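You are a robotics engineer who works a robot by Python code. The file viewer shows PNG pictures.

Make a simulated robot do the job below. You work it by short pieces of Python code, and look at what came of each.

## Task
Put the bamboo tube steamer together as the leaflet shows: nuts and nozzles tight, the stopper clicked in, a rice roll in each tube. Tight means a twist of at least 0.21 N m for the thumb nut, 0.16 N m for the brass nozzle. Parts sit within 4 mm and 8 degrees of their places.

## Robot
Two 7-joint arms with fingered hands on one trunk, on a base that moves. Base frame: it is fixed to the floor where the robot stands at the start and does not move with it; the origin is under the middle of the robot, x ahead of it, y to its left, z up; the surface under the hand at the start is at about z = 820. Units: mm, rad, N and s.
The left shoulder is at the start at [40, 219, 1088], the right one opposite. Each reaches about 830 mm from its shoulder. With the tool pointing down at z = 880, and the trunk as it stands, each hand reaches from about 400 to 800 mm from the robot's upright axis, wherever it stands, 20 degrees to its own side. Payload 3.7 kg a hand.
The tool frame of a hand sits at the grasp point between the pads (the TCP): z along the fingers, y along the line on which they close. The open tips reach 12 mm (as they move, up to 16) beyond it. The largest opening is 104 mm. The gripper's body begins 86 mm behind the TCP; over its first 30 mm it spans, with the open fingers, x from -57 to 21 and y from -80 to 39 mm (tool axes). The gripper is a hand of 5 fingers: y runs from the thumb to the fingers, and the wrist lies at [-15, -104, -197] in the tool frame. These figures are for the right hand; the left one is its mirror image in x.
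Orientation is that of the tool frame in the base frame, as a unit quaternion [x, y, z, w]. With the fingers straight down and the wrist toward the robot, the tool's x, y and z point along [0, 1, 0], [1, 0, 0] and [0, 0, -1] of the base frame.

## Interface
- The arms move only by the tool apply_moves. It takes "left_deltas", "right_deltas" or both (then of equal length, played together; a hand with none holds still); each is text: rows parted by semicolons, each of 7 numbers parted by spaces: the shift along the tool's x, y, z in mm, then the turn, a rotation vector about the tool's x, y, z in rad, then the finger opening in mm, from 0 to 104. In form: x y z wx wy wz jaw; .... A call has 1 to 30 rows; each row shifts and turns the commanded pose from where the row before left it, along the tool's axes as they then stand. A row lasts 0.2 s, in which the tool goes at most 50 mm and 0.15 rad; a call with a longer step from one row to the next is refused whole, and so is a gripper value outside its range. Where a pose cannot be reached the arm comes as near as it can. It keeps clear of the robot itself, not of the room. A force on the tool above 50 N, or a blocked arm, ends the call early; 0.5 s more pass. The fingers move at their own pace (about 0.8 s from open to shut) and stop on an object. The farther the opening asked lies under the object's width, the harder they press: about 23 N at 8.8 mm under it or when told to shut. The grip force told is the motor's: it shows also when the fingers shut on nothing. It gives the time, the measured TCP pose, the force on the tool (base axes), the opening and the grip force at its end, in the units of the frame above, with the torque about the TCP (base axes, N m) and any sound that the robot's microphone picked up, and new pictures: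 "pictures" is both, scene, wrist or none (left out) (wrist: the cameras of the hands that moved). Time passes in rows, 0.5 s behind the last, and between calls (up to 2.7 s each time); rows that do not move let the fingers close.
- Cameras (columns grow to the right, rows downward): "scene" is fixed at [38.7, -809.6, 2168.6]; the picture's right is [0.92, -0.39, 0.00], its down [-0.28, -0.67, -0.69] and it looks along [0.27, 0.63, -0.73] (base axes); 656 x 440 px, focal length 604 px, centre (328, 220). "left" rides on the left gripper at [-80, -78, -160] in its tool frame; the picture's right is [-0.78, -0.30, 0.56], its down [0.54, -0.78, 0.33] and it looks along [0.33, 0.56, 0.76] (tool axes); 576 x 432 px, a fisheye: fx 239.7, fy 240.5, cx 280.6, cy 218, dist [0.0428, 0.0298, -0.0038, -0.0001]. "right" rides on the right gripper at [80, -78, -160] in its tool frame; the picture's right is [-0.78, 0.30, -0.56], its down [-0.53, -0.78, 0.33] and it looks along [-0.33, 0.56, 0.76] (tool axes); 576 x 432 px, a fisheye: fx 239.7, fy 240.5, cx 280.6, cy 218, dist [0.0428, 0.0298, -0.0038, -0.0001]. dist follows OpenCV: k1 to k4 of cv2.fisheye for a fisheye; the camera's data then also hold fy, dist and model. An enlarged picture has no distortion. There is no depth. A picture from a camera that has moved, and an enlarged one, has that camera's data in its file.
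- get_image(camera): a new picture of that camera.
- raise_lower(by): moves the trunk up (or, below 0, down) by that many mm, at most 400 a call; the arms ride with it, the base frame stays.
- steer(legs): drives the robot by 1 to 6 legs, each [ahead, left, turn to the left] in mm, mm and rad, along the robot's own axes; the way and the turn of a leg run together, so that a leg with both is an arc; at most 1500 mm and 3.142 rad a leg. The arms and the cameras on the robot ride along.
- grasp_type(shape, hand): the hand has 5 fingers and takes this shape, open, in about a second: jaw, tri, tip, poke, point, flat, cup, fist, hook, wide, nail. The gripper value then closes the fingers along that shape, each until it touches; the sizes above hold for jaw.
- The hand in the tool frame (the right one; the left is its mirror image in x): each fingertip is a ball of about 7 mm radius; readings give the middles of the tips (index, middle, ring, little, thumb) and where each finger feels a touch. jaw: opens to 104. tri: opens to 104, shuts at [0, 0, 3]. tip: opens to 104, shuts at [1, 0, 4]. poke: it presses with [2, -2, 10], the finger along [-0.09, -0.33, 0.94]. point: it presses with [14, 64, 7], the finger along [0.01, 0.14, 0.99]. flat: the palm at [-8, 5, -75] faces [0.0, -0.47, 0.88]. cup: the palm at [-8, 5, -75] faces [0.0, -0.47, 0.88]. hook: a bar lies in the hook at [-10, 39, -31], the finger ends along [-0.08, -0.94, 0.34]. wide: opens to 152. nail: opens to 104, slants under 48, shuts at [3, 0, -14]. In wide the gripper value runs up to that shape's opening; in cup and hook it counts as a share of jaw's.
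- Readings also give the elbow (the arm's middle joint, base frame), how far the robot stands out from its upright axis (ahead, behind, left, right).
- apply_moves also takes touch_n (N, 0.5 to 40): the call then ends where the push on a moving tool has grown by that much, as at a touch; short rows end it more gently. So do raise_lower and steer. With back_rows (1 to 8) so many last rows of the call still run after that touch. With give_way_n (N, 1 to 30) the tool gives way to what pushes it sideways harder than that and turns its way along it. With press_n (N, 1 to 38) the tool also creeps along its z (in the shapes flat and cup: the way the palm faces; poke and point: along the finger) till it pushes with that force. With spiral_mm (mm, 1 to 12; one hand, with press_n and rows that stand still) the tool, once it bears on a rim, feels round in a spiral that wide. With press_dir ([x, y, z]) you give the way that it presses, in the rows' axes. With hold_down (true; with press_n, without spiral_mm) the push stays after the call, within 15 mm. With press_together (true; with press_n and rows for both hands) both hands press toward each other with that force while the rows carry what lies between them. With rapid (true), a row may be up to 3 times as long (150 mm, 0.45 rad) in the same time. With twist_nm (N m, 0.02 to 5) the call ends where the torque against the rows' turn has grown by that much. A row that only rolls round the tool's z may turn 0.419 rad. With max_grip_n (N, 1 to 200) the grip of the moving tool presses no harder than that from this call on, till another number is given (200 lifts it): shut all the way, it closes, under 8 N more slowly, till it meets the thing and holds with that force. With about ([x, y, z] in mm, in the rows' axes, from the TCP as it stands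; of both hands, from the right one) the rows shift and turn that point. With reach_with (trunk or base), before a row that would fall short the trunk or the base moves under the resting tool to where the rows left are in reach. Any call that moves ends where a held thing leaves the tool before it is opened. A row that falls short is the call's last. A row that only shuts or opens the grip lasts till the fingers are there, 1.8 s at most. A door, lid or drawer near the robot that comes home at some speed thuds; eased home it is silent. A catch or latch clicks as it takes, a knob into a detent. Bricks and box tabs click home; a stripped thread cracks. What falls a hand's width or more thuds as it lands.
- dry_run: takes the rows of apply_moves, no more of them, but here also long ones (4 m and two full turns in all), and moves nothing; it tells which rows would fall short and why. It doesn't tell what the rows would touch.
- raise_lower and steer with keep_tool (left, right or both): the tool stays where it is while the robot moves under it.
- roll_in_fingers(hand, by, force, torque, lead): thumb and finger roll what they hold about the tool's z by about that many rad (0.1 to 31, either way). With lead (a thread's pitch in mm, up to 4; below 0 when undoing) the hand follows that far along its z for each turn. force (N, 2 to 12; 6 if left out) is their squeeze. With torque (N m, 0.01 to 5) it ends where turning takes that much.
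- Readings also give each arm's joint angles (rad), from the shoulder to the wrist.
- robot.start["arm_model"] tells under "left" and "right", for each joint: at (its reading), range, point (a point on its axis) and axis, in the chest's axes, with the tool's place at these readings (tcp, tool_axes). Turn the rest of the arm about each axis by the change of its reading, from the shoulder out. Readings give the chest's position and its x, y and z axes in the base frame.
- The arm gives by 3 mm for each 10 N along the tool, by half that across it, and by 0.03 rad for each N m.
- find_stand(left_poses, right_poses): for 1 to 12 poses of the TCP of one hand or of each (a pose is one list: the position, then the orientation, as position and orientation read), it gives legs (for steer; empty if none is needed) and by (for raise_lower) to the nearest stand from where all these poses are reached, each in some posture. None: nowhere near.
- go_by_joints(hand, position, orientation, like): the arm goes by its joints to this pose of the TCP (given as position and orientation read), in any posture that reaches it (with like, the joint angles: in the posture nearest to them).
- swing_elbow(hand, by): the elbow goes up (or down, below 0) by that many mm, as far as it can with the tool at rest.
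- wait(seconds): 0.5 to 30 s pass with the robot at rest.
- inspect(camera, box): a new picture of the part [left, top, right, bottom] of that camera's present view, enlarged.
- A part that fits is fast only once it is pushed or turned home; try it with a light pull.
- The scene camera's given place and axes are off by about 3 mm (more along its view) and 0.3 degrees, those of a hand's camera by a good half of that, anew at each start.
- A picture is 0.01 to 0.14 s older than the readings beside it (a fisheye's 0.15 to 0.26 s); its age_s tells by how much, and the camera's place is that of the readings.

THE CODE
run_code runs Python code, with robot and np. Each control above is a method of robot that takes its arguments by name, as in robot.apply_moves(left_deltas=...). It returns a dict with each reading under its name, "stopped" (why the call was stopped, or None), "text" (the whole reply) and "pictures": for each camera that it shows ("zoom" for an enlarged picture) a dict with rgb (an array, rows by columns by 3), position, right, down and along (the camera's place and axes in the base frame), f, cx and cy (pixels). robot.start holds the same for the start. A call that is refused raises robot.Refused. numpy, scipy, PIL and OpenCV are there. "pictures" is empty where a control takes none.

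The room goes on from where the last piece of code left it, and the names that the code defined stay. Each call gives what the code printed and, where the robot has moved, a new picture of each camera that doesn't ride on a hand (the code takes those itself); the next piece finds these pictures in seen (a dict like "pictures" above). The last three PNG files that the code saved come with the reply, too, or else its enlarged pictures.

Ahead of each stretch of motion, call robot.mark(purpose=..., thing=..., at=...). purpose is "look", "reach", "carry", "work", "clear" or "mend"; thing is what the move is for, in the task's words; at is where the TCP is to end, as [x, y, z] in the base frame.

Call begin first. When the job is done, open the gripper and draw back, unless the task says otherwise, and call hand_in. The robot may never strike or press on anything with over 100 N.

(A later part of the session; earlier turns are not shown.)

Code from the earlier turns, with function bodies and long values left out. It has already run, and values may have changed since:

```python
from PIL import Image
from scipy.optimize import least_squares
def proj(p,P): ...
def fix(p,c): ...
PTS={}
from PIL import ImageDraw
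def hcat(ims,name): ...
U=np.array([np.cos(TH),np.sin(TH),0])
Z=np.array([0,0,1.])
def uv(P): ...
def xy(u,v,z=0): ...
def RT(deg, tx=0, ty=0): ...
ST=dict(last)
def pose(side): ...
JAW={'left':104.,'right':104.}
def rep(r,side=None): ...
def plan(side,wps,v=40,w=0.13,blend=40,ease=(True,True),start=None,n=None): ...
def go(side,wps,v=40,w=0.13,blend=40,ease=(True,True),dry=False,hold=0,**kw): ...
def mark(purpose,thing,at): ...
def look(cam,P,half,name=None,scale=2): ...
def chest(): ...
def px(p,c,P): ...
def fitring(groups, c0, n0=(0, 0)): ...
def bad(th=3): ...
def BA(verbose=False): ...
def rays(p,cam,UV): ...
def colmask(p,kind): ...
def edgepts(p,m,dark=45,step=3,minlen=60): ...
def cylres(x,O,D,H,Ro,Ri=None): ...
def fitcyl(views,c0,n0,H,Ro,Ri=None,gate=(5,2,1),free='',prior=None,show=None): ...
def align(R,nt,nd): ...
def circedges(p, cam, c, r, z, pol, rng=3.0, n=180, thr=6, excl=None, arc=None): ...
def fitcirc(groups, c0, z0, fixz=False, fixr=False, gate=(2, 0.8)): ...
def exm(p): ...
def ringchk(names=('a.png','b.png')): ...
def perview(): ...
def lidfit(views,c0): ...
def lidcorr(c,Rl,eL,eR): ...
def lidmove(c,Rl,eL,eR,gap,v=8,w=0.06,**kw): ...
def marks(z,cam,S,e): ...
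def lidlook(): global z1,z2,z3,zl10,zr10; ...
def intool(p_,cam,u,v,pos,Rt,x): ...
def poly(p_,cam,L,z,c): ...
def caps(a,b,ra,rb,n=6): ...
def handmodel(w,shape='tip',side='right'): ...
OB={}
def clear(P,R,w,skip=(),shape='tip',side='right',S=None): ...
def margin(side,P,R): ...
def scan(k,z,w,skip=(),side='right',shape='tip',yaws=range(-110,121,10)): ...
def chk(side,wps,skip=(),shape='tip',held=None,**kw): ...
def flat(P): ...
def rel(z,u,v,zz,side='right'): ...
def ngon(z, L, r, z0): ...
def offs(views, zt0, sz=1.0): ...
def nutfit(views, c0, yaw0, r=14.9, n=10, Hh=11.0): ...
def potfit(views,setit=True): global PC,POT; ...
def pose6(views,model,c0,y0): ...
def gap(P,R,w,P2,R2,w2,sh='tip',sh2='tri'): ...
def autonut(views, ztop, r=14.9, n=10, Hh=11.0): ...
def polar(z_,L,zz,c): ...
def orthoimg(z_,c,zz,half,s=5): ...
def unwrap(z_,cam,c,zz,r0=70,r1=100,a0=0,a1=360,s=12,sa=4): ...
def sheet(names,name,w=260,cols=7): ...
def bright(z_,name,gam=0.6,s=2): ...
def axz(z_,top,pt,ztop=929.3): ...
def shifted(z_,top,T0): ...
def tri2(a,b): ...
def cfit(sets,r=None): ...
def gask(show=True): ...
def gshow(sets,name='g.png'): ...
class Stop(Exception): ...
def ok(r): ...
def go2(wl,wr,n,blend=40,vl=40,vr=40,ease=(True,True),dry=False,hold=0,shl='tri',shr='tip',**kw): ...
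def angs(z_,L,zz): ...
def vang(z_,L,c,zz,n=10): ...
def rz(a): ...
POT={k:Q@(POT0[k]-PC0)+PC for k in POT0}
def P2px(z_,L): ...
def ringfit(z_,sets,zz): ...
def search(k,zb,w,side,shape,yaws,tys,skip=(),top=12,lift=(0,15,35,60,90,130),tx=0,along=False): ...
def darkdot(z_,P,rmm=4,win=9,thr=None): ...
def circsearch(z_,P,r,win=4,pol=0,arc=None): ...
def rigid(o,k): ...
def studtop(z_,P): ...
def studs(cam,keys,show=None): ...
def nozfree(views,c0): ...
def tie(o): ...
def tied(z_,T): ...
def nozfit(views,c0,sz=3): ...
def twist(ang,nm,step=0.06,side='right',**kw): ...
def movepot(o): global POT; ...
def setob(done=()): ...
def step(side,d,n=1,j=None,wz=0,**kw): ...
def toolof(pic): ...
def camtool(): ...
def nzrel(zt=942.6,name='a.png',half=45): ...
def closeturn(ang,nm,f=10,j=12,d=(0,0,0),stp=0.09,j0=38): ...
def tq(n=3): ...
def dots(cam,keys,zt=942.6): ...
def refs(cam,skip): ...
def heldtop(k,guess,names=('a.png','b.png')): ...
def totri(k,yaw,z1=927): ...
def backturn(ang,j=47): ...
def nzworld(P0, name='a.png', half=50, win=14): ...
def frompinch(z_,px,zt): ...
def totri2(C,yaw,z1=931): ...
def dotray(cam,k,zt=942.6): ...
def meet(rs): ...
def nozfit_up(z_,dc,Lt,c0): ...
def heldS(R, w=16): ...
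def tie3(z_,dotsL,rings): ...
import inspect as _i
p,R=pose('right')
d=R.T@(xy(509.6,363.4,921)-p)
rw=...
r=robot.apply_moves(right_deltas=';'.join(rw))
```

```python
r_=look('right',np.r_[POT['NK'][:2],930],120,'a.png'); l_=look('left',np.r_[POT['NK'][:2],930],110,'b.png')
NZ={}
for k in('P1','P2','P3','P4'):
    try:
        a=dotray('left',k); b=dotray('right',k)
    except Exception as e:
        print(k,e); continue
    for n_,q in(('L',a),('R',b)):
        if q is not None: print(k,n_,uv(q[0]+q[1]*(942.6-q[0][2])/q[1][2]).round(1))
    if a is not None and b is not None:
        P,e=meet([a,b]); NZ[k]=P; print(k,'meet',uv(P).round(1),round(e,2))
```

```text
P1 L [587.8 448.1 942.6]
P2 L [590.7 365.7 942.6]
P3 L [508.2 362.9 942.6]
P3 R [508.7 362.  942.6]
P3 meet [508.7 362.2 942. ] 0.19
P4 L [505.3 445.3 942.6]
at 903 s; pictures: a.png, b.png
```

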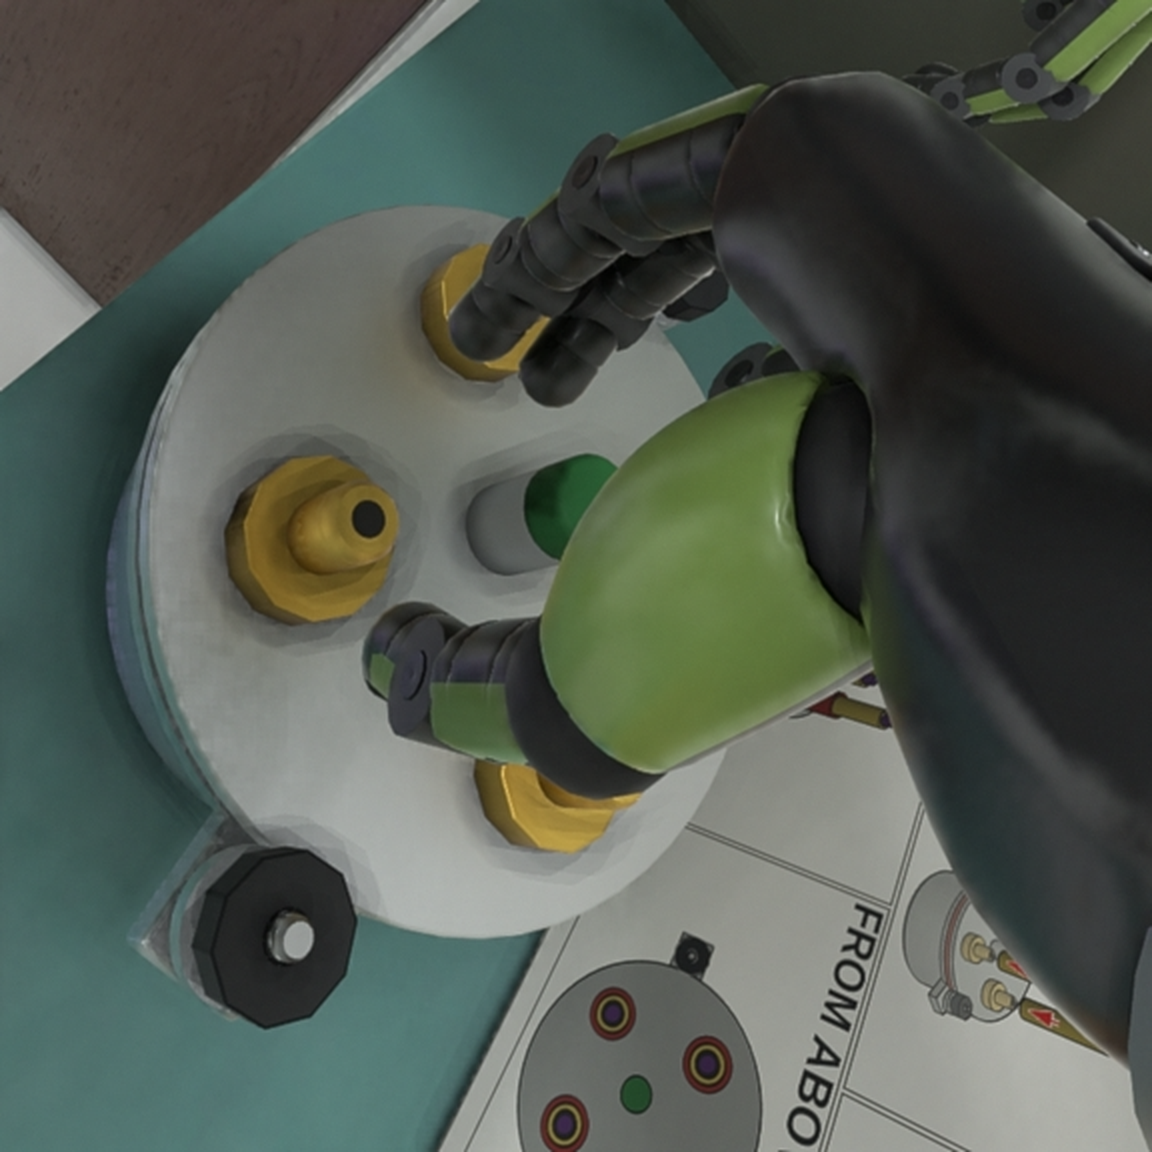

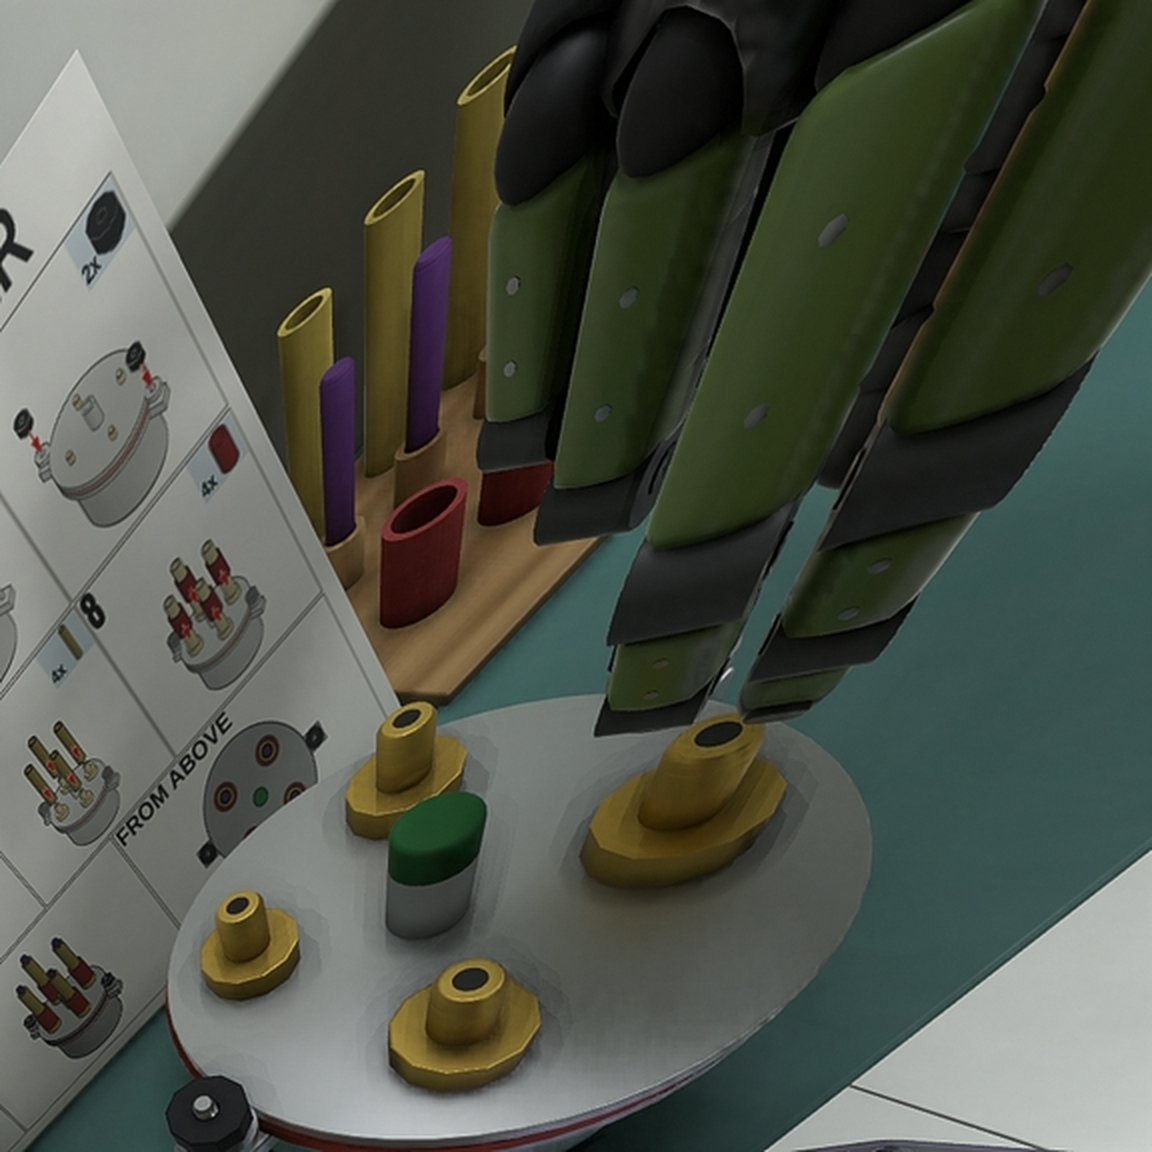

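```python
print(OB.keys())
z_=look('left',xy(715,390,900),110,'a.png')
```

```text
dict_keys(['T1', 'T2', 'T3', 'T4', 'R1', 'cupR1', 'R2', 'cupR2', 'R3', 'cupR3', 'R4', 'cupR4', 'S1', 'S2', 'S3', 'S4', 'ring', 'pot', 'stop', 'nutL', 'nutR', 'P1', 'P2', 'P3', 'P4'])
at 903 s; pictures: a.png
```

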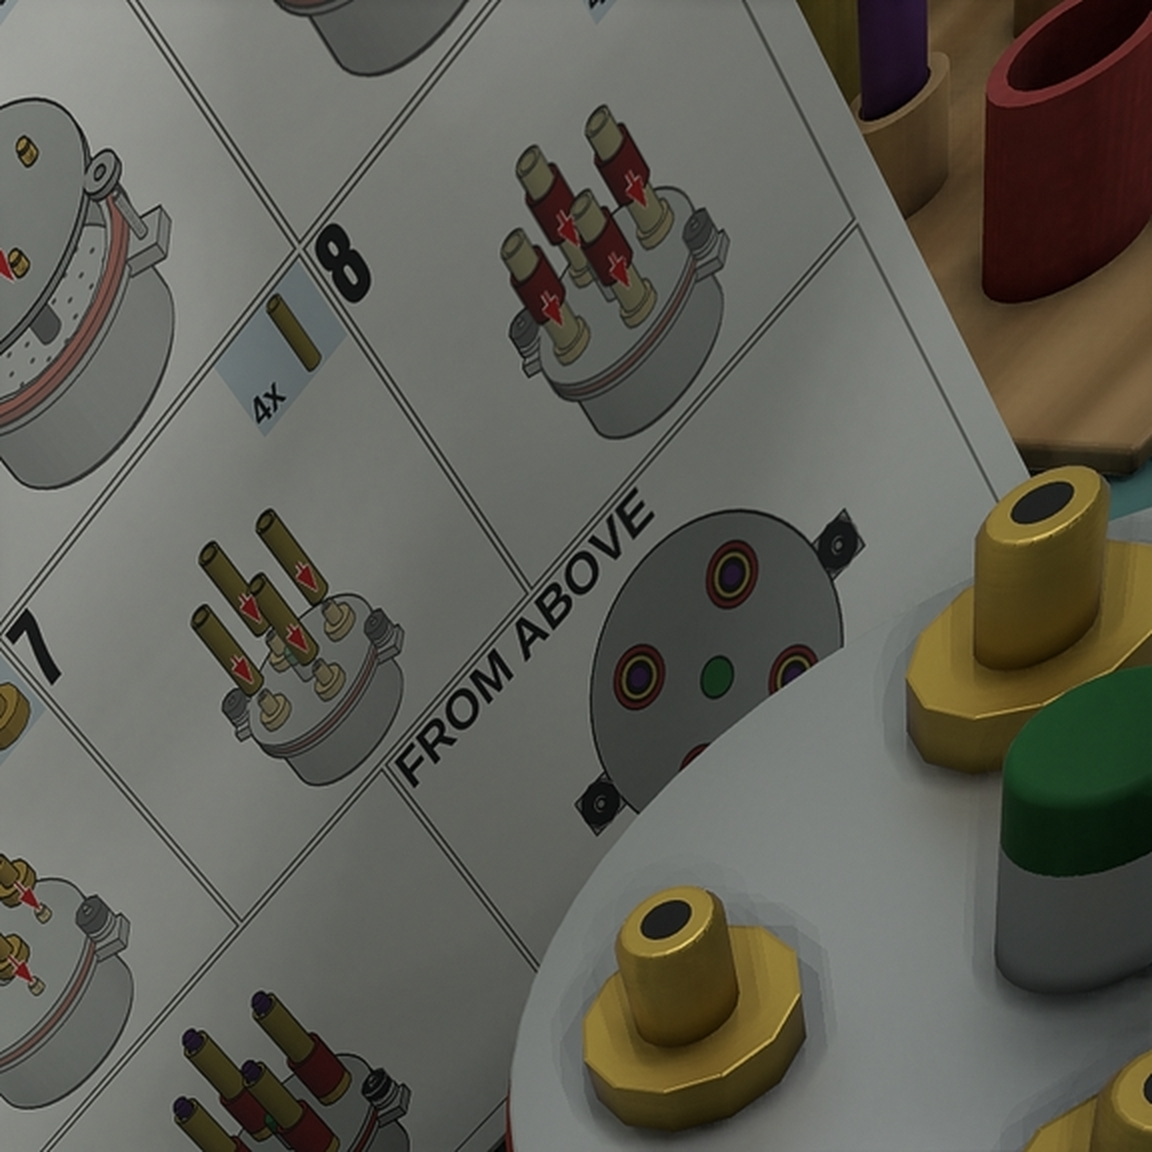

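```python
for k,uvv in dict(P1=(588.2,447.9),P2=(591.1,365.5),P3=(508.6,362.6),P4=(505.7,445.1)).items(): POT[k]=xy(*uvv,918.6)
setob()
for k in('T1','T2','T3','T4'):
    scan(k,927,40,shape='tri',yaws=range(-60,61,10))
for k in('P1','P2','P3','P4'):
    print(k,' '.join('%d:%.2f/%.2f'%(y,margin('right',np.r_[POT[k][:2],1019],RT(y)),margin('right',np.r_[POT[k][:2],1070],RT(y))) for y in range(0,121,15)))
pl=robot.get_image(camera='left')['pictures']['left']; print('left cam',uv(np.array(pl['position'])))
print(chest()[0], uv(chest()[0]))
```

```text
T1 right -10:4leaf(0.61) 0:6wall(0.63) 10:5wall(0.64) 20:5wall(0.63) 30:4wall(0.60) 40:-1wall(0.56)
T2 right -60:-1wall(0.39) -50:12wall(0.48) -40:8wall(0.56) -30:2leaf(0.60) -20:4wall(0.66) -10:4wall(0.69) 0:5wall(0.70) 10:4wall(0.70) 20:5wall(0.68) 30:3wall(0.65) 40:-1wall(0.60)
T3 right -60:-0wall(0.43) -50:12wall(0.51) -40:8wall(0.57) -30:6wall(0.61) -20:5wall(0.70) -10:5wall(0.73) 0:6wall(0.74) 10:5wall(0.72) 20:5wall(0.70) 30:4wall(0.66) 40:-1wall(0.60)
T4 right -60:-1wall(0.45) -50:11wall(0.54) -40:8wall(0.60) -30:5wall(0.64) -20:4wall(0.74) -10:4wall(0.74) 0:5wall(0.74) 10:4wall(0.72) 20:5wall(0.68) 30:3wall(0.63) 40:-1wall(0.57)
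P1 0:0.09/0.09 15:0.18/0.18 30:0.26/0.26 45:0.33/0.33 60:0.39/0.39 75:0.41/0.41 90:0.41/0.41 105:0.38/0.38 120:0.31/0.31
P2 0:0.32/0.34 15:0.42/0.43 30:0.51/0.52 45:0.58/0.59 60:0.61/0.63 75:0.67/0.67 90:0.67/0.67 105:0.64/0.64 120:0.58/0.58
P3 0:0.22/0.24 15:0.31/0.33 30:0.40/0.41 45:0.37/0.39 60:0.38/0.40 75:0.42/0.44 90:0.50/0.52 105:0.60/0.62 120:0.61/0.61
P4 0:0.00/0.01 15:0.09/0.10 30:0.17/0.18 45:0.26/0.27 60:0.33/0.33 75:0.38/0.38 90:0.40/0.40 105:0.39/0.39 120:0.35/0.35
left cam [ 437.95  563.43 1129.3 ]
[ 144.3  264.1 1212.1] [ 209.25  216.3  1212.1 ]
at 903 s; pictures: none, as the robot has not moved
```

```python
pl_,Rl=pose('left')
z_=look('right',pl_+Rl@np.array([0,15,-45]),85)
q=fix(z_,'right'); im=Image.fromarray(z_['rgb']).resize((z_['rgb'].shape[1]*2,z_['rgb'].shape[0]*2),Image.LANCZOS); d=ImageDraw.Draw(im)
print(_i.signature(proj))
def P2(q,P): 
    c=proj(q,P); return (c[0]*2+0.5,c[1]*2+0.5)
for x_,col in((9,(255,0,0)),(-10,(0,255,255))):
  for y in(40,50,60):
    a=P2(q,pl_+Rl@np.array([x_,y,-100])); b=P2(q,pl_+Rl@np.array([x_,y,10])); d.line([a,b],fill=col); d.text(b,str(y),fill=col)
for zz in(0,-20,-40,-60,-80):
    a=P2(q,pl_+Rl@np.array([9,0,zz])); b=P2(q,pl_+Rl@np.array([9,60,zz])); d.line([a,b],fill=(255,255,0)); d.text(b,str(zz),fill=(255,255,0))
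im.save('a.png'); print(Rl.T@(np.array(q['position'])-pl_), ST['left_fingertips'])
```

```text
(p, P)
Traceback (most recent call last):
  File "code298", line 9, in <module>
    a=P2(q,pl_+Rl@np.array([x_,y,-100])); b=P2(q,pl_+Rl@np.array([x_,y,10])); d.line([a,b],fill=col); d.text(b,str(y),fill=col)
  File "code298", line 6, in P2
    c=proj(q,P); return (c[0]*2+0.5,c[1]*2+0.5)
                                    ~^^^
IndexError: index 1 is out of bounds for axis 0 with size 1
at 903 s; pictures: 1462_zoom.png
```

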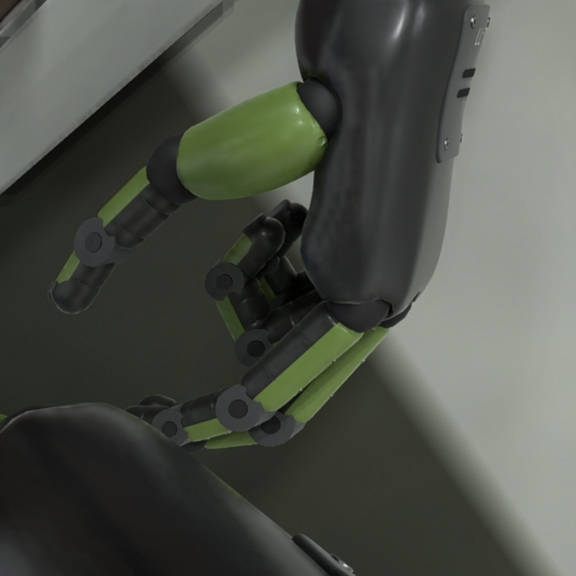

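```python
def P2(q,P,s=2): 
    c=np.ravel(proj(q,P)); return (c[0]*s+(s-1)/2,c[1]*s+(s-1)/2)
im=Image.fromarray(z_['rgb']).resize((z_['rgb'].shape[1]*2,z_['rgb'].shape[0]*2),Image.LANCZOS); d=ImageDraw.Draw(im)
for x_,col in((-9,(255,0,0)),(10,(0,255,255))):
  for y in(40,50,60):
    a=P2(q,pl_+Rl@np.array([x_,y,-100])); b=P2(q,pl_+Rl@np.array([x_,y,10])); d.line([a,b],fill=col); d.text(b,str(y),fill=col)
for zz in(0,-20,-40,-60,-80):
    a=P2(q,pl_+Rl@np.array([0,-20,zz])); b=P2(q,pl_+Rl@np.array([0,65,zz])); d.line([a,b],fill=(255,255,0)); d.text(b,str(zz),fill=(255,255,0))
a=P2(q,pl_+Rl@np.array([0,0,-120])); b=P2(q,pl_+Rl@np.array([0,0,10])); d.line([a,b],fill=(255,0,255))
for t_ in ST['left_fingertips']:
    c=P2(q,pl_+Rl@np.array(t_)); d.ellipse([c[0]-4,c[1]-4,c[0]+4,c[1]+4],outline=(255,255,255))
im.save('a.png'); print(Rl.T@(np.array(q['position'])-pl_), ST['left_fingertips'])
```

```text
[-364.77   14.97 -175.39] [[-7.7, 27.0, 4.2], [8.9, 28.6, 3.7], [24.7, -6.6, -54.9], [36.8, -8.1, -60.6], [-0.5, -28.1, 3.4]]
at 903 s; pictures: a.png
```

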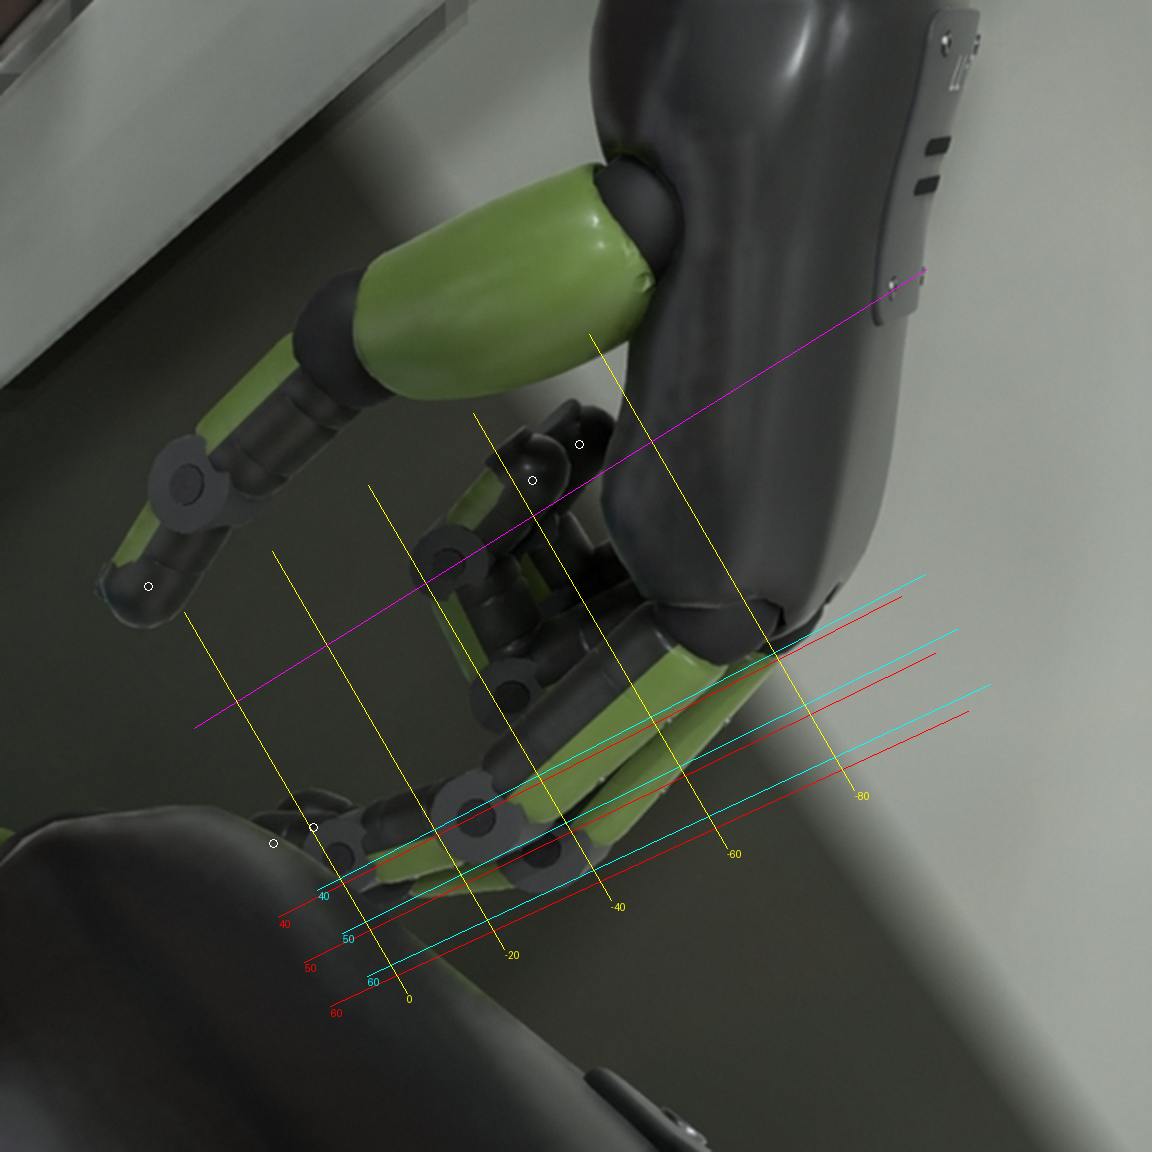

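```python
_hm0=handmodel
def handmodel(w,shape='tip',side='right'):
    S=_hm0(w,shape,'right')
    if shape=='tri':
        t=w/2+7; pip=(-9,44+0.27*t,-42); dip=(-9,min(t+14,0.6*t+25),-12)
        S=np.r_[S,np.array(caps((-9,30,-88),pip,10,9.5)+caps(pip,dip,9.5,9)+caps(dip,(-9,t,4),9,7.2))]
    if side=='left': S=S.copy(); S[:,0]*=-1
    return S
for k in('T1','T2','T3','T4'): scan(k,930,42,shape='tip',yaws=range(0,41,5))
p,R=pose('right'); T=np.r_[PTS['T1'][:2],0]
wps=[(xy(600,250,1005),RT(60),44),(xy(760,172,990),RT(22),42),(T+Z*985-U*8,RT(20),42),(T+Z*957,RT(20),42)]
JAW0=JAW['right']; JAW['right']=104
chk('right',wps,skip=(),shape='tip',blend=60); JAW['right']=JAW0
for k,y in(('P1',45),('P4',55),('P2',25),('P3',25)):
    print(k,[round(gap(np.r_[POT[k][:2],zz],RT(y),40,*pose('left'),40)) for zz in(1020,1070)])
```

```text
T1 right 0:6wall(0.63) 5:6wall(0.64) 10:7wall(0.64) 15:8wall(0.64) 20:8wall(0.63) 25:6wall(0.62) 30:4wall(0.60) 35:1wall(0.59) 40:-1wall(0.56)
T2 right 0:5wall(0.70) 5:6wall(0.70) 10:7wall(0.70) 15:8wall(0.69) 20:8wall(0.68) 25:6wall(0.67) 30:3wall(0.65) 35:1wall(0.63) 40:-1wall(0.60)
T3 right 0:6wall(0.74) 5:6wall(0.73) 10:7wall(0.73) 15:8wall(0.72) 20:8wall(0.70) 25:6wall(0.68) 30:4wall(0.66) 35:1wall(0.63) 40:-1wall(0.60)
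T4 right 0:5wall(0.74) 5:6wall(0.73) 10:7wall(0.72) 15:8wall(0.70) 20:7wall(0.68) 25:6wall(0.66) 30:3wall(0.63) 35:1wall(0.60) 40:-1wall(0.57)
clearance (np.float64(7.85669622885564), 'wall', array([859., 181., 957.]))
P1 [82, 108]
P4 [86, 84]
P2 [124, 144]
P3 [123, 144]
at 903 s; pictures: none, as the robot has not moved
```

```python
T=np.r_[PTS['T1'][:2],0]
mark('reach','bamboo tube',T+Z*929)
r=robot.grasp_type(shape='tip',hand='right'); JAW['right']=104; rep(r,'right')
wps=[(xy(640,235,1000),RT(50),44),(xy(790,176,985),RT(17),42),(T+Z*972-U*6,RT(17),42),(T+Z*957-U*2,RT(17),42)]
JAW['right']=104; chk('right',wps,shape='tip',blend=60)
r=ok(go('right',wps,v=[38,38,22,9],w=0.14,blend=60,hold=2))
```

```text
t 904.3 stopped: None
  right uvz [508.21 362.87 985.2 ] yaw 106.3 zax [ 0.  0. -1.] F [-0.41 -0.72  0.3 ] T [0.02 0.01 0.  ] w 90.5 g 0.1
    q [1.389, 0.251, -1.482, 1.904, 1.491, -1.023, -0.131] elbow [ 580.  -28. 1156.]
clearance (np.float64(10.818782249826427), 'wall', array([857., 181., 957.]))
t 908.7 stopped: None
  > right joints allow a turn about the tool's z of: [1.396, -1.222]
  right uvz [858.71 181.06 958.2 ] yaw 17.4 zax [-0.  0. -1.] F [-1.14  0.   -1.3 ] T [-0.02 -0.   -0.01] w 41.6 g 0.0
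    q [1.382, 0.45, -1.431, 1.286, 0.976, -1.063, 0.738] elbow [ 569.  -88. 1158.]
     right_mean force [0.06, -0.3, 0.49]
at 909 s; pictures: scene
```

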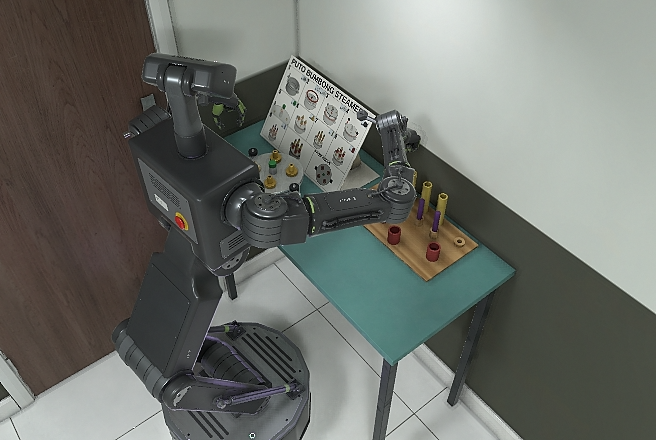

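```python
r_=look('right',T+Z*925,50,'a.png'); l_=look('left',T+Z*935,70,'b.png')
```

```text
at 909 s; pictures: a.png, b.png
```

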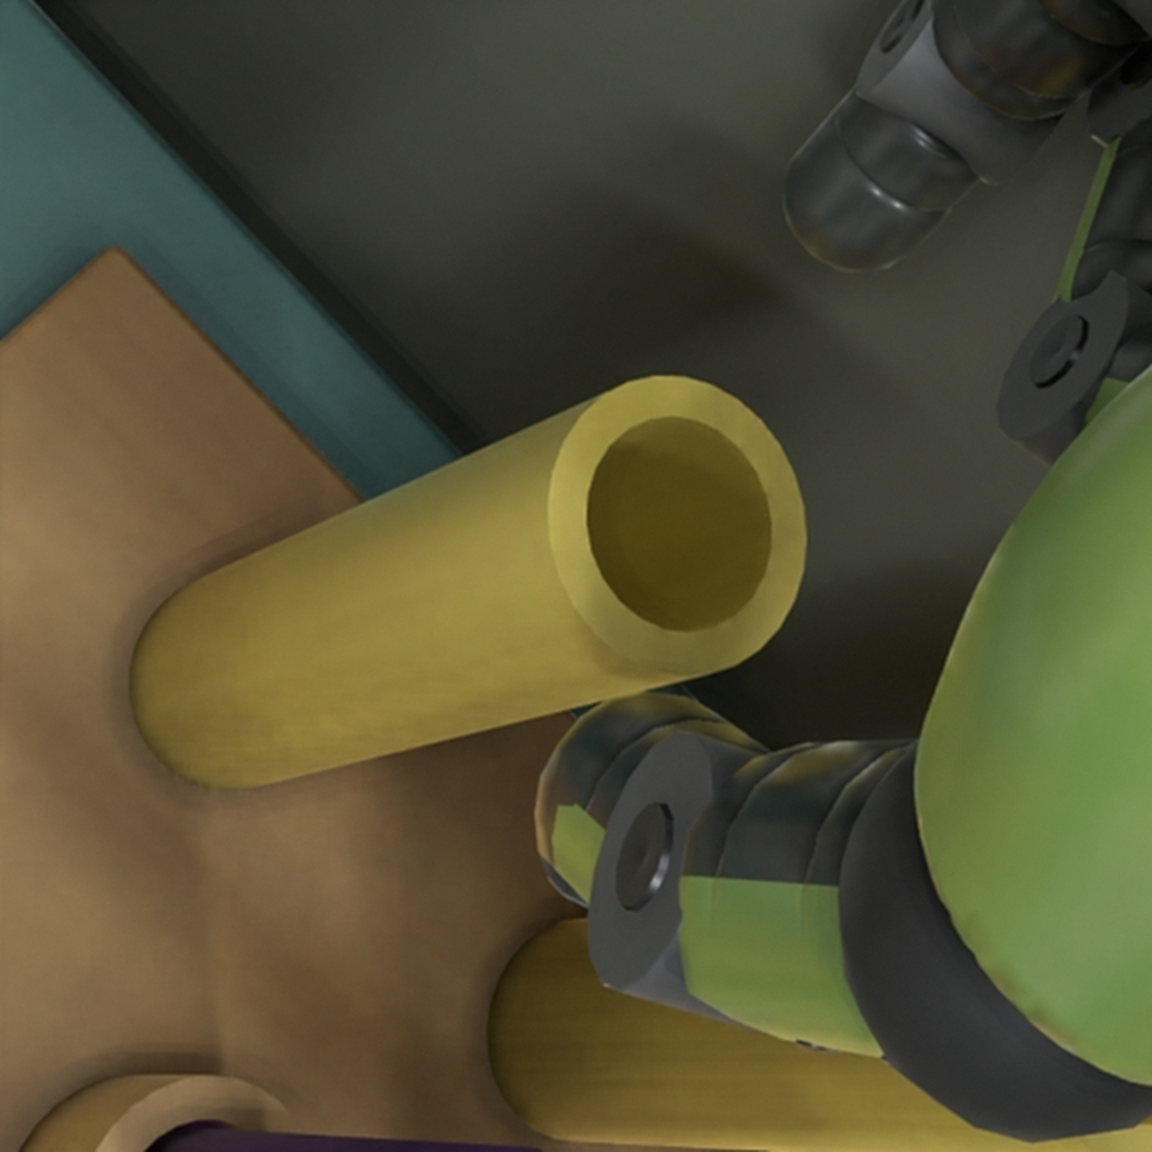

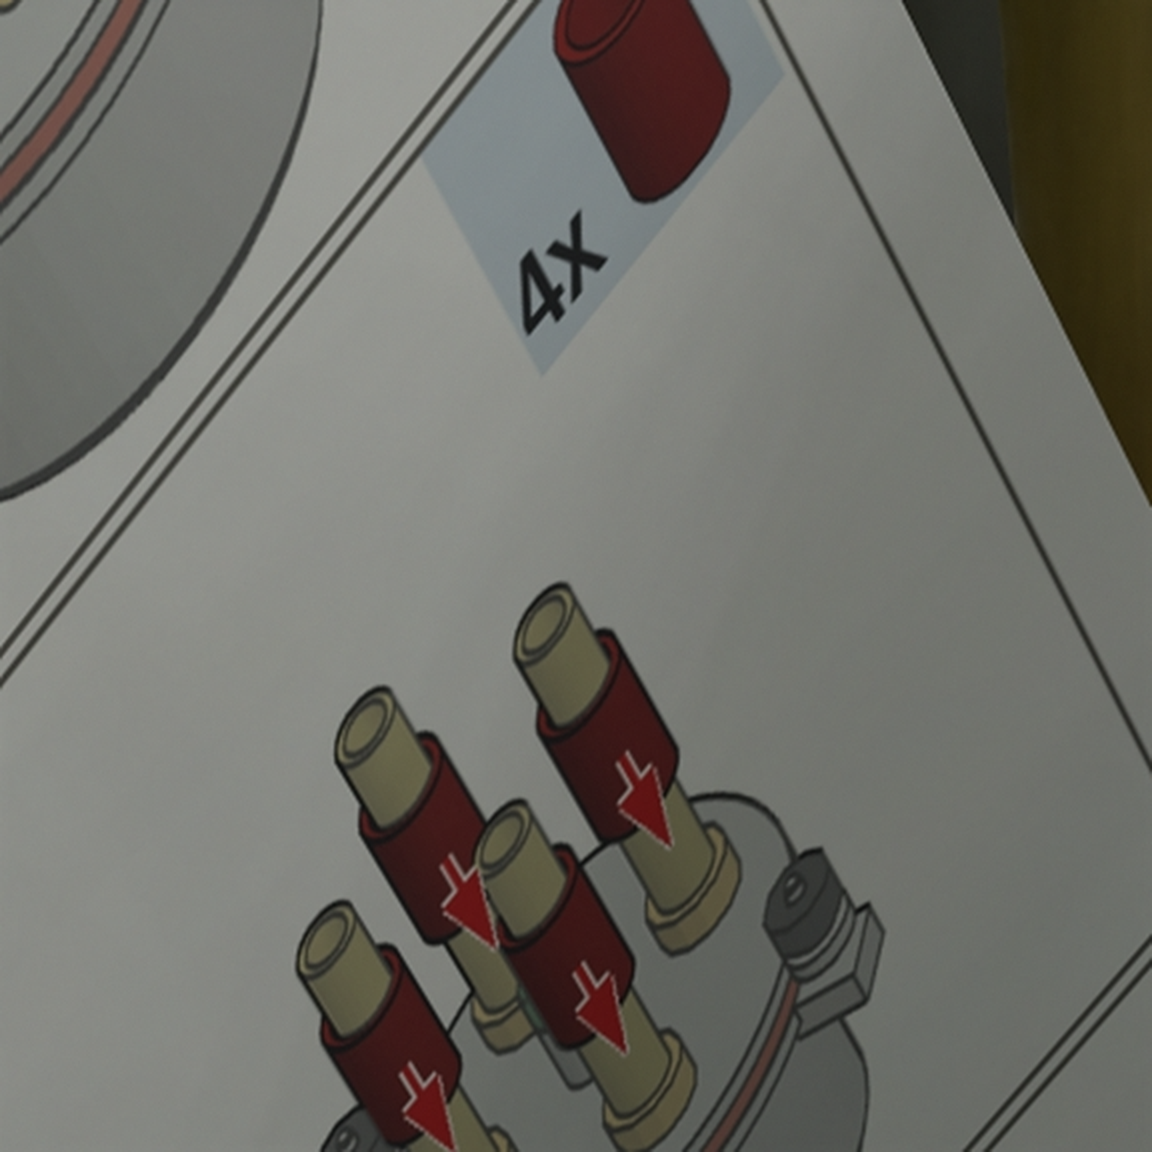

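```python
from scipy.ndimage import map_coordinates, gaussian_filter
def _basis(n):
    a=np.cross(n,[1.,0,0]); a/=np.linalg.norm(a); return a,np.cross(n,a)
def cyledges(q,top,n,H,Ro,Ri,parts,N=40):
    """3D edge points, their tangents and the way into the part's own face"""
    a,b=_basis(n); C=np.array(q['position'],float); out=[]
    th=np.linspace(0,2*np.pi,N,endpoint=False); rad=np.cos(th)[:,None]*a+np.sin(th)[:,None]*b; tan=-np.sin(th)[:,None]*a+np.cos(th)[:,None]*b
    w=C-top; w-=n*(w@n); D=np.linalg.norm(w); w/=D; s_=np.cross(n,w); cs=Ro/D; sn=np.sqrt(1-cs*cs)
    w0=w
    if 'o' in parts: out+=[(top+Ro*r,t,-r,'o' if r@w<cs else 'f') for r,t in zip(rad,tan)]
    if 'i' in parts and Ri: out+=[(top+Ri*r,t,r,'i') for r,t in zip(rad,tan)]
    if 's' in parts:
        for sg in(1,-1):
            r=w*cs+sg*sn*s_
            out+=[(top+Ro*r-n*hh,n,-r,'s') for hh in np.linspace(3,H-2,24)]
    if 'b' in parts:
        for ph in np.linspace(-1.3,1.3,24):
            r=w*np.cos(ph)+s_*np.sin(ph); out.append((top-n*H+Ro*r,np.cross(n,r),n,'b'))
    return out
def track(pics,top,n,H,Ro,Ri,col,parts='oisb',sig=(5,5,5,.05,.05,.001,.001,.001),wins=(14,6,3),show=None,thr=3.0,vb=True):
    x0=np.r_[top,n[0]/n[2],n[1]/n[2],H,Ro,Ri or 0]; x=x0.copy(); sg=np.array(sig,float)
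    Q=[fix(p,p['cam']) for p in pics]; IM=[gaussian_filter(p['rgb'].astype(float),(0.8,0.8,0)) for p in pics]; MK=[col(p) if callable(col) else colmask(p,col) for p in pics]
    PR=parts if isinstance(parts,(list,tuple)) else [parts]*len(pics)
    def ed(x,i):
        nn=np.array([x[3],x[4],1.]); nn/=np.linalg.norm(nn); return cyledges(Q[i],x[:3],nn,x[5],x[6],x[7],PR[i])
    for wi in wins:
        obs=[]
        for i,q in enumerate(Q):
            E=ed(x,i); X=np.array([e[0] for e in E]); px=proj(q,X); tp=proj(q,X+0.1*np.array([e[1] for e in E]))-px; ip=proj(q,X+0.1*np.array([e[2] for e in E]))-px
            nr=np.c_[-tp[:,1],tp[:,0]]; nr/=np.linalg.norm(nr,axis=1)[:,None]; nr*=np.sign((nr*ip).sum(1)+1e-9)[:,None]
            sc=q['f']/np.linalg.norm(X-q['position'],axis=1); Hh,Ww=MK[i].shape; L=[]
            for j,e in enumerate(E):
                if e[3]=='f' and wi>3: continue
                W=max(2.5,wi*sc[j]/5); s=np.arange(-W-1,W+1.01,0.5); pts=px[j]+s[:,None]*nr[j]
                if pts.min()<3 or pts[:,0].max()>Ww-4 or pts[:,1].max()>Hh-4: continue
                pr=np.stack([map_coordinates(IM[i][...,c],[pts[:,1],pts[:,0]],order=1) for c in range(3)],1); g=np.linalg.norm(pr[2:]-pr[:-2],axis=1); s2=s[1:-1]
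                ins=np.round(px[j]+(s2[:,None]+3)*nr[j]).astype(int); ins[:,0]=ins[:,0].clip(0,Ww-1); ins[:,1]=ins[:,1].clip(0,Hh-1)
                g2=g*MK[i][ins[:,1],ins[:,0]]*np.exp(-0.5*(s2/W)**2); m=int(np.argmax(g2))
                while 0<m<len(g)-1 and max(g[m-1],g[m+1])>g[m]: m+=1 if g[m+1]>g[m-1] else -1
                if g2.max()<thr*0.6 or m in(0,len(g)-1) or g[m]<thr: continue
                dd=0.5*(g[m-1]-g[m+1])/(g[m-1]-2*g[m]+g[m+1]-1e-9); L.append((j,px[j]+(s2[m]+dd*0.5)*nr[j],nr[j],sc[j]))
            obs.append(L)
        def res(x):
            o=[]
            for i,L in enumerate(obs):
                if not L: continue
                E=ed(x,i); px=proj(Q[i],np.array([E[l[0]][0] for l in L])); o.append(((px-np.array([l[1] for l in L]))*np.array([l[2] for l in L])).sum(1)/np.array([l[3] for l in L]))
            return np.concatenate(o)
        s=least_squares(lambda y:np.r_[res(x0+y*sg)/(0.12 if wi<=3 else 0.3),y],(x-x0)/sg,loss='cauchy'); x=x0+s.x*sg
    r=res(x); k=np.abs(r)<0.35; nn=np.array([x[3],x[4],1.]); nn/=np.linalg.norm(nn)
    if vb: print('  track top',uv(x[:3]),'bot',uv(x[:3]-nn*x[5]),'n',uv(nn).round(3),'H,Ro,Ri',x[5:].round(2),'inl %d/%d rms %.2f'%(k.sum(),len(k),r[k].std()))
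    if show:
        ims=[];c=0
        for i,p in enumerate(pics):
            im=Image.fromarray(p['rgb']); d=ImageDraw.Draw(im)
            for l in obs[i]:
                d.ellipse([l[1][0]-1,l[1][1]-1,l[1][0]+1,l[1][1]+1],fill=(0,255,255) if k[c] else (255,0,255)); c+=1
            ims.append(im)
        hcat(ims,show)
    return x[:3],nn,x[5:]
pc,Rc=camtool()
tp,nn,hr=track([r_],np.r_[T[:2],938],Z,110,13.5,9.3,'yellow',sig=(5,5,5,.0001,.0001,5,.001,1),show='a.png')
print('tool',Rc.T@(tp-pc),'camTCP',uv(pc))
tp,nn,hr=track([r_],tp,Z,hr[0],13.5,hr[2],'yellow',sig=(5,5,5,.05,.05,5,.001,1))
print('tool',Rc.T@(tp-pc))
```

```text
track top [860.77 178.63 934.2 ] bot [860.77 178.64 820.97] n [-0. -0.  1.] H,Ro,Ri [113.24  13.5    9.63] inl 145/149 rms 0.05
tool [-3.24  0.6  23.52] camTCP [859.27 181.49 957.74]
  track top [860.83 178.58 934.09] bot [860.47 178.85 822.02] n [ 0. -0.  1.] H,Ro,Ri [112.07  13.5    9.64] inl 146/150 rms 0.04
tool [-3.31  0.63 23.64]
at 909 s; pictures: a.png
```

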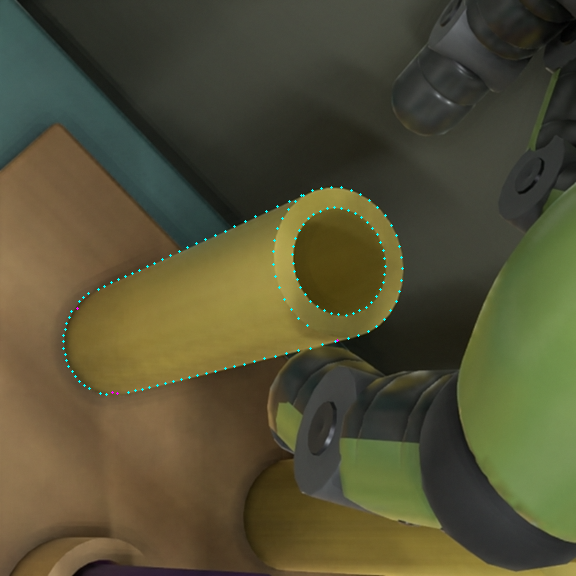

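```python
def glide(side,d,prof,j=None,hold=2,lat=None,**kw):
    """one eased straight move in tool axes; the sideways part may be done earlier (lat profile)"""
    j=JAW[side] if j is None else j; prof=np.array(prof,float); prof/=prof.sum(); lat=prof if lat is None else np.array(list(lat)+[0]*(len(prof)-len(lat)),float)/sum(lat)
    rw=['%.3f %.3f %.3f 0 0 0 %g'%(d[0]*a,d[1]*a,d[2]*b,j) for a,b in zip(lat,prof)]+['0 0 0 0 0 0 %g'%j]*hold
    r=robot.apply_moves(**{side+'_deltas':';'.join(rw)},**kw); JAW[side]=j; return rep(r,side)
ok(glide('right',(-2.2,-1.2,28.3),[5,9,9,4],lat=[2,1]))
pc,Rc=camtool(); r_=look('right',T+Z*920,45)
tp,nn,hr=track([r_],np.r_[T[:2],937.6],Z,110.5,13.25,9.45,'yellow',sig=(5,5,5,.001,.001,5,.001,1),show='a.png')
print('tool',Rc.T@(tp-pc),'camTCP',uv(pc))
```

```text
t 910.0 stopped: None
  > right joints allow a turn about the tool's z of: [1.396, -1.222]
  right uvz [858.54 178.93 929.9 ] yaw 17.4 zax [ 0.  0. -1.] F [ 0.16 -0.56  0.2 ] T [-0.01 -0.02  0.01] w 41.6 g 0.0
    q [1.321, 0.449, -1.445, 1.264, 0.929, -1.002, 0.749] elbow [ 567.  -89. 1150.]
     right_mean force [-0.02, 0.58, -0.3]
  track top [859.38 179.82 935.95] bot [859.46 180.01 825.65] n [-0. -0.  1.] H,Ro,Ri [110.3   13.25   9.49] inl 148/150 rms 0.05
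tool [ 1.34  0.76 -8.43] camTCP [859.07 178.33 927.52]
at 910 s; pictures: scene, a.png
```

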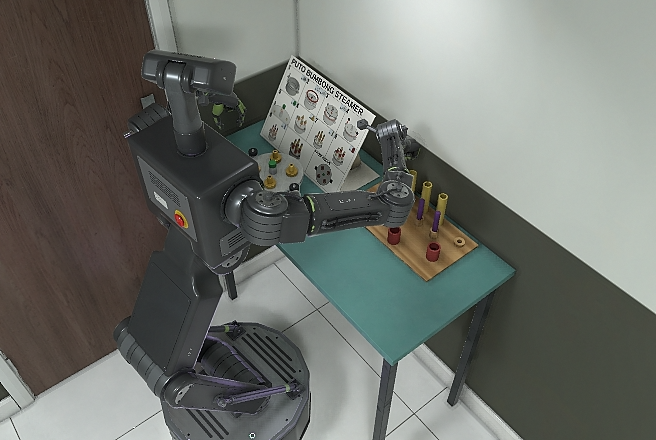

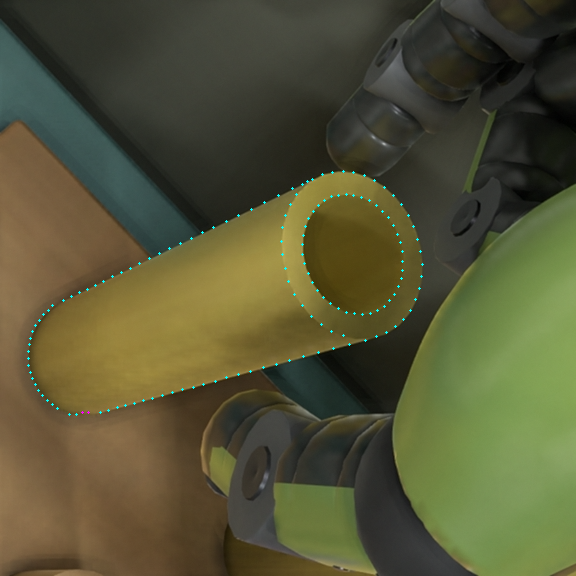

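```python
r=robot.apply_moves(right_deltas='0.5 0.5 0.5 0 0 0 33;0 0 0 0 0 0 14',max_grip_n=8); JAW['right']=14; rep(r,'right'); print(r['right_fingertips'])
TUBE=(110.3,13.25,9.47)
pc,Rc=camtool(); r_=look('right',T+Z*915,50)
tp,nn,hr=track([r_],tp,Z,*TUBE,'yellow',sig=(5,5,5,.05,.05,.001,.001,.001),show='a.png')
print('tool',Rc.T@(tp-pc),Rc.T@nn,'camTCP',uv(pc))
```

```text
t 911.7 stopped: None
  > right joints allow a turn about the tool's z of: [1.396, -1.222]
  right uvz [858.78 178.66 929.  ] yaw 17.4 zax [-0.  0. -1.] F [-0.52 -0.38  0.3 ] T [ 0.01 -0.    0.02] w 24.6 g 8.1
    q [1.319, 0.447, -1.445, 1.262, 0.929, -1.002, 0.749] elbow [ 565.  -86. 1148.]
     right_touch [[1.8, 12.9, 4.2], None, None, None, [-0.2, -13.1, 3.1]]
[[1.8, 18.6, 4.0], [-8.8, -4.3, -52.1], [-24.0, -6.1, -59.7], [-36.5, -7.4, -65.7], [0.1, -18.4, 2.9]]
  track top [859.69 181.82 938.88] bot [859.21 182.11 828.58] n [ 0. -0.  1.] H,Ro,Ri [110.3   13.25   9.47] inl 134/140 rms 0.07
tool [ 1.51  0.23 -9.76] [ 0.    0.01 -1.  ] camTCP [859.93 180.36 929.12]
at 912 s; pictures: scene, a.png
```

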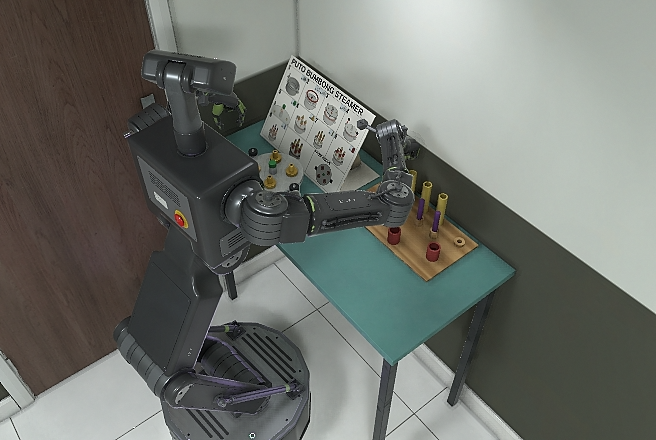

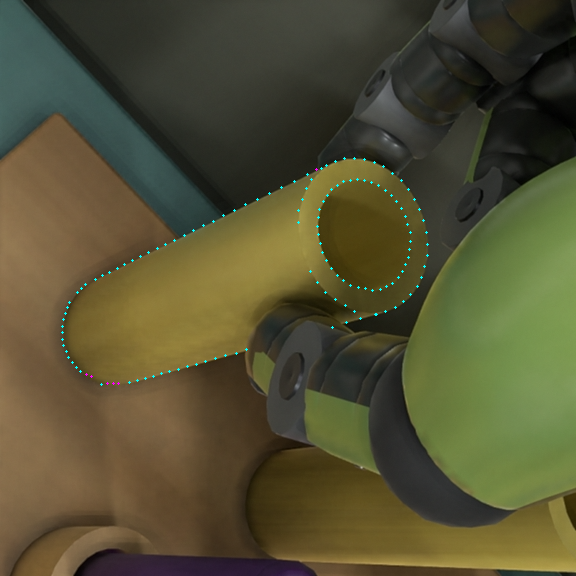

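```python
OB.pop('T1',None)
def tcpfor(k,yaw,zb,bt):
    """TCP so that the held part's point bt (tool frame) is over stud k at height zb"""
    R=RT(yaw); return np.r_[POT[k][:2],zb]-R@np.array(bt)
p,R=pose('right'); bt=Rc.T@(tp-nn*TUBE[0]-pc); print(bt)
E=tcpfor('P1',45,949.5,bt); mark('carry','bamboo tube',E-Z*29.5)
wps=[(p+Z*25,R),(p+Z*136-U*8,R),(xy(690,215,1068),RT(25)),(np.r_[E[:2],1066],RT(45)),(E,RT(45))]
chk('right',wps,shape='tip',held=(25,101,13.3),blend=35,skip=())
pl_=plan('right',wps,v=10,w=0.05,blend=35); print(min((clear(q,S_,25,S=np.array(caps((0,0,0),(0,0,100),13.3,13.3,14))[:-1]),uv(q).round()) for q,S_,j in pl_[2:]))
r=ok(go('right',wps,v=[14,30,36,36,8],w=0.12,blend=35,hold=3))
```

```text
[  1.42  -0.4  100.54]
clearance (np.float64(1.121522397743842), 'P1', array([ 589.,  447., 1050.]))
((np.float64(1.8338300900515598), 'P1'), array([ 589.,  447., 1050.]))
t 916.7 stopped: None
  > right joints allow a turn about the tool's z of: [1.047, -1.92]
  right uvz [ 589.69  450.06 1049.2 ] yaw 44.8 zax [ 0.01 -0.   -1.  ] F [ 0.03  0.1  -0.3 ] T [0.   0.01 0.01] w 25.0 g 8.6
    q [1.642, -0.066, -1.548, 1.651, 1.059, -1.276, 1.131] elbow [ 577.   74. 1244.]
     right_mean force [0.07, 0.17, -0.54]
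     right_touch [[1.9, 13.6, 3.1], None, None, None, [1.0, -12.9, 2.9]]
at 917 s; pictures: scene
```

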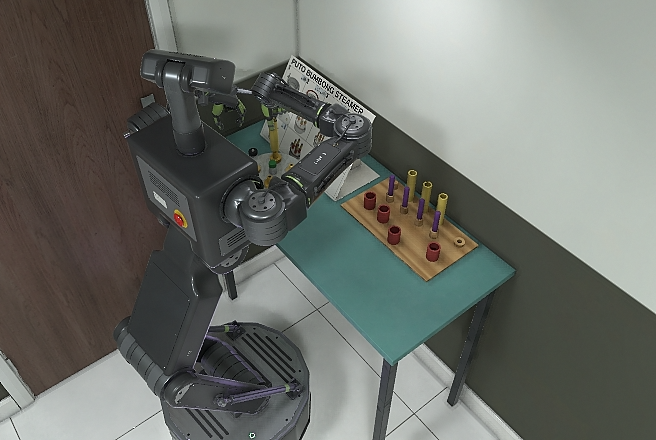

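```python
k='P1'; S_=np.r_[POT[k][:2],942.5]
pc,Rc=camtool(); r_=look('right',S_+Z*62,52,'a.png'); l_=look('left',S_+Z*45,80,'b.png')
t0=pc+Rc@np.array([1.5,0.2,-9.8])
tp,nn,hr=track([r_],t0,Z,*TUBE,'yellow',sig=(5,5,5,.05,.05,.001,.001,.001))
print('tool',Rc.T@(tp-pc),Rc.T@nn,'camTCP',uv(pc))
```

```text
track top [ 590.28  451.55 1059.16] bot [590.5  451.5  948.86] n [-0.  0.  1.] H,Ro,Ri [110.3   13.25   9.47] inl 106/106 rms 0.06
tool [ 1.68  0.57 -9.68] [-0.  0. -1.] camTCP [ 591.11  449.95 1049.48]
at 917 s; pictures: a.png, b.png
```

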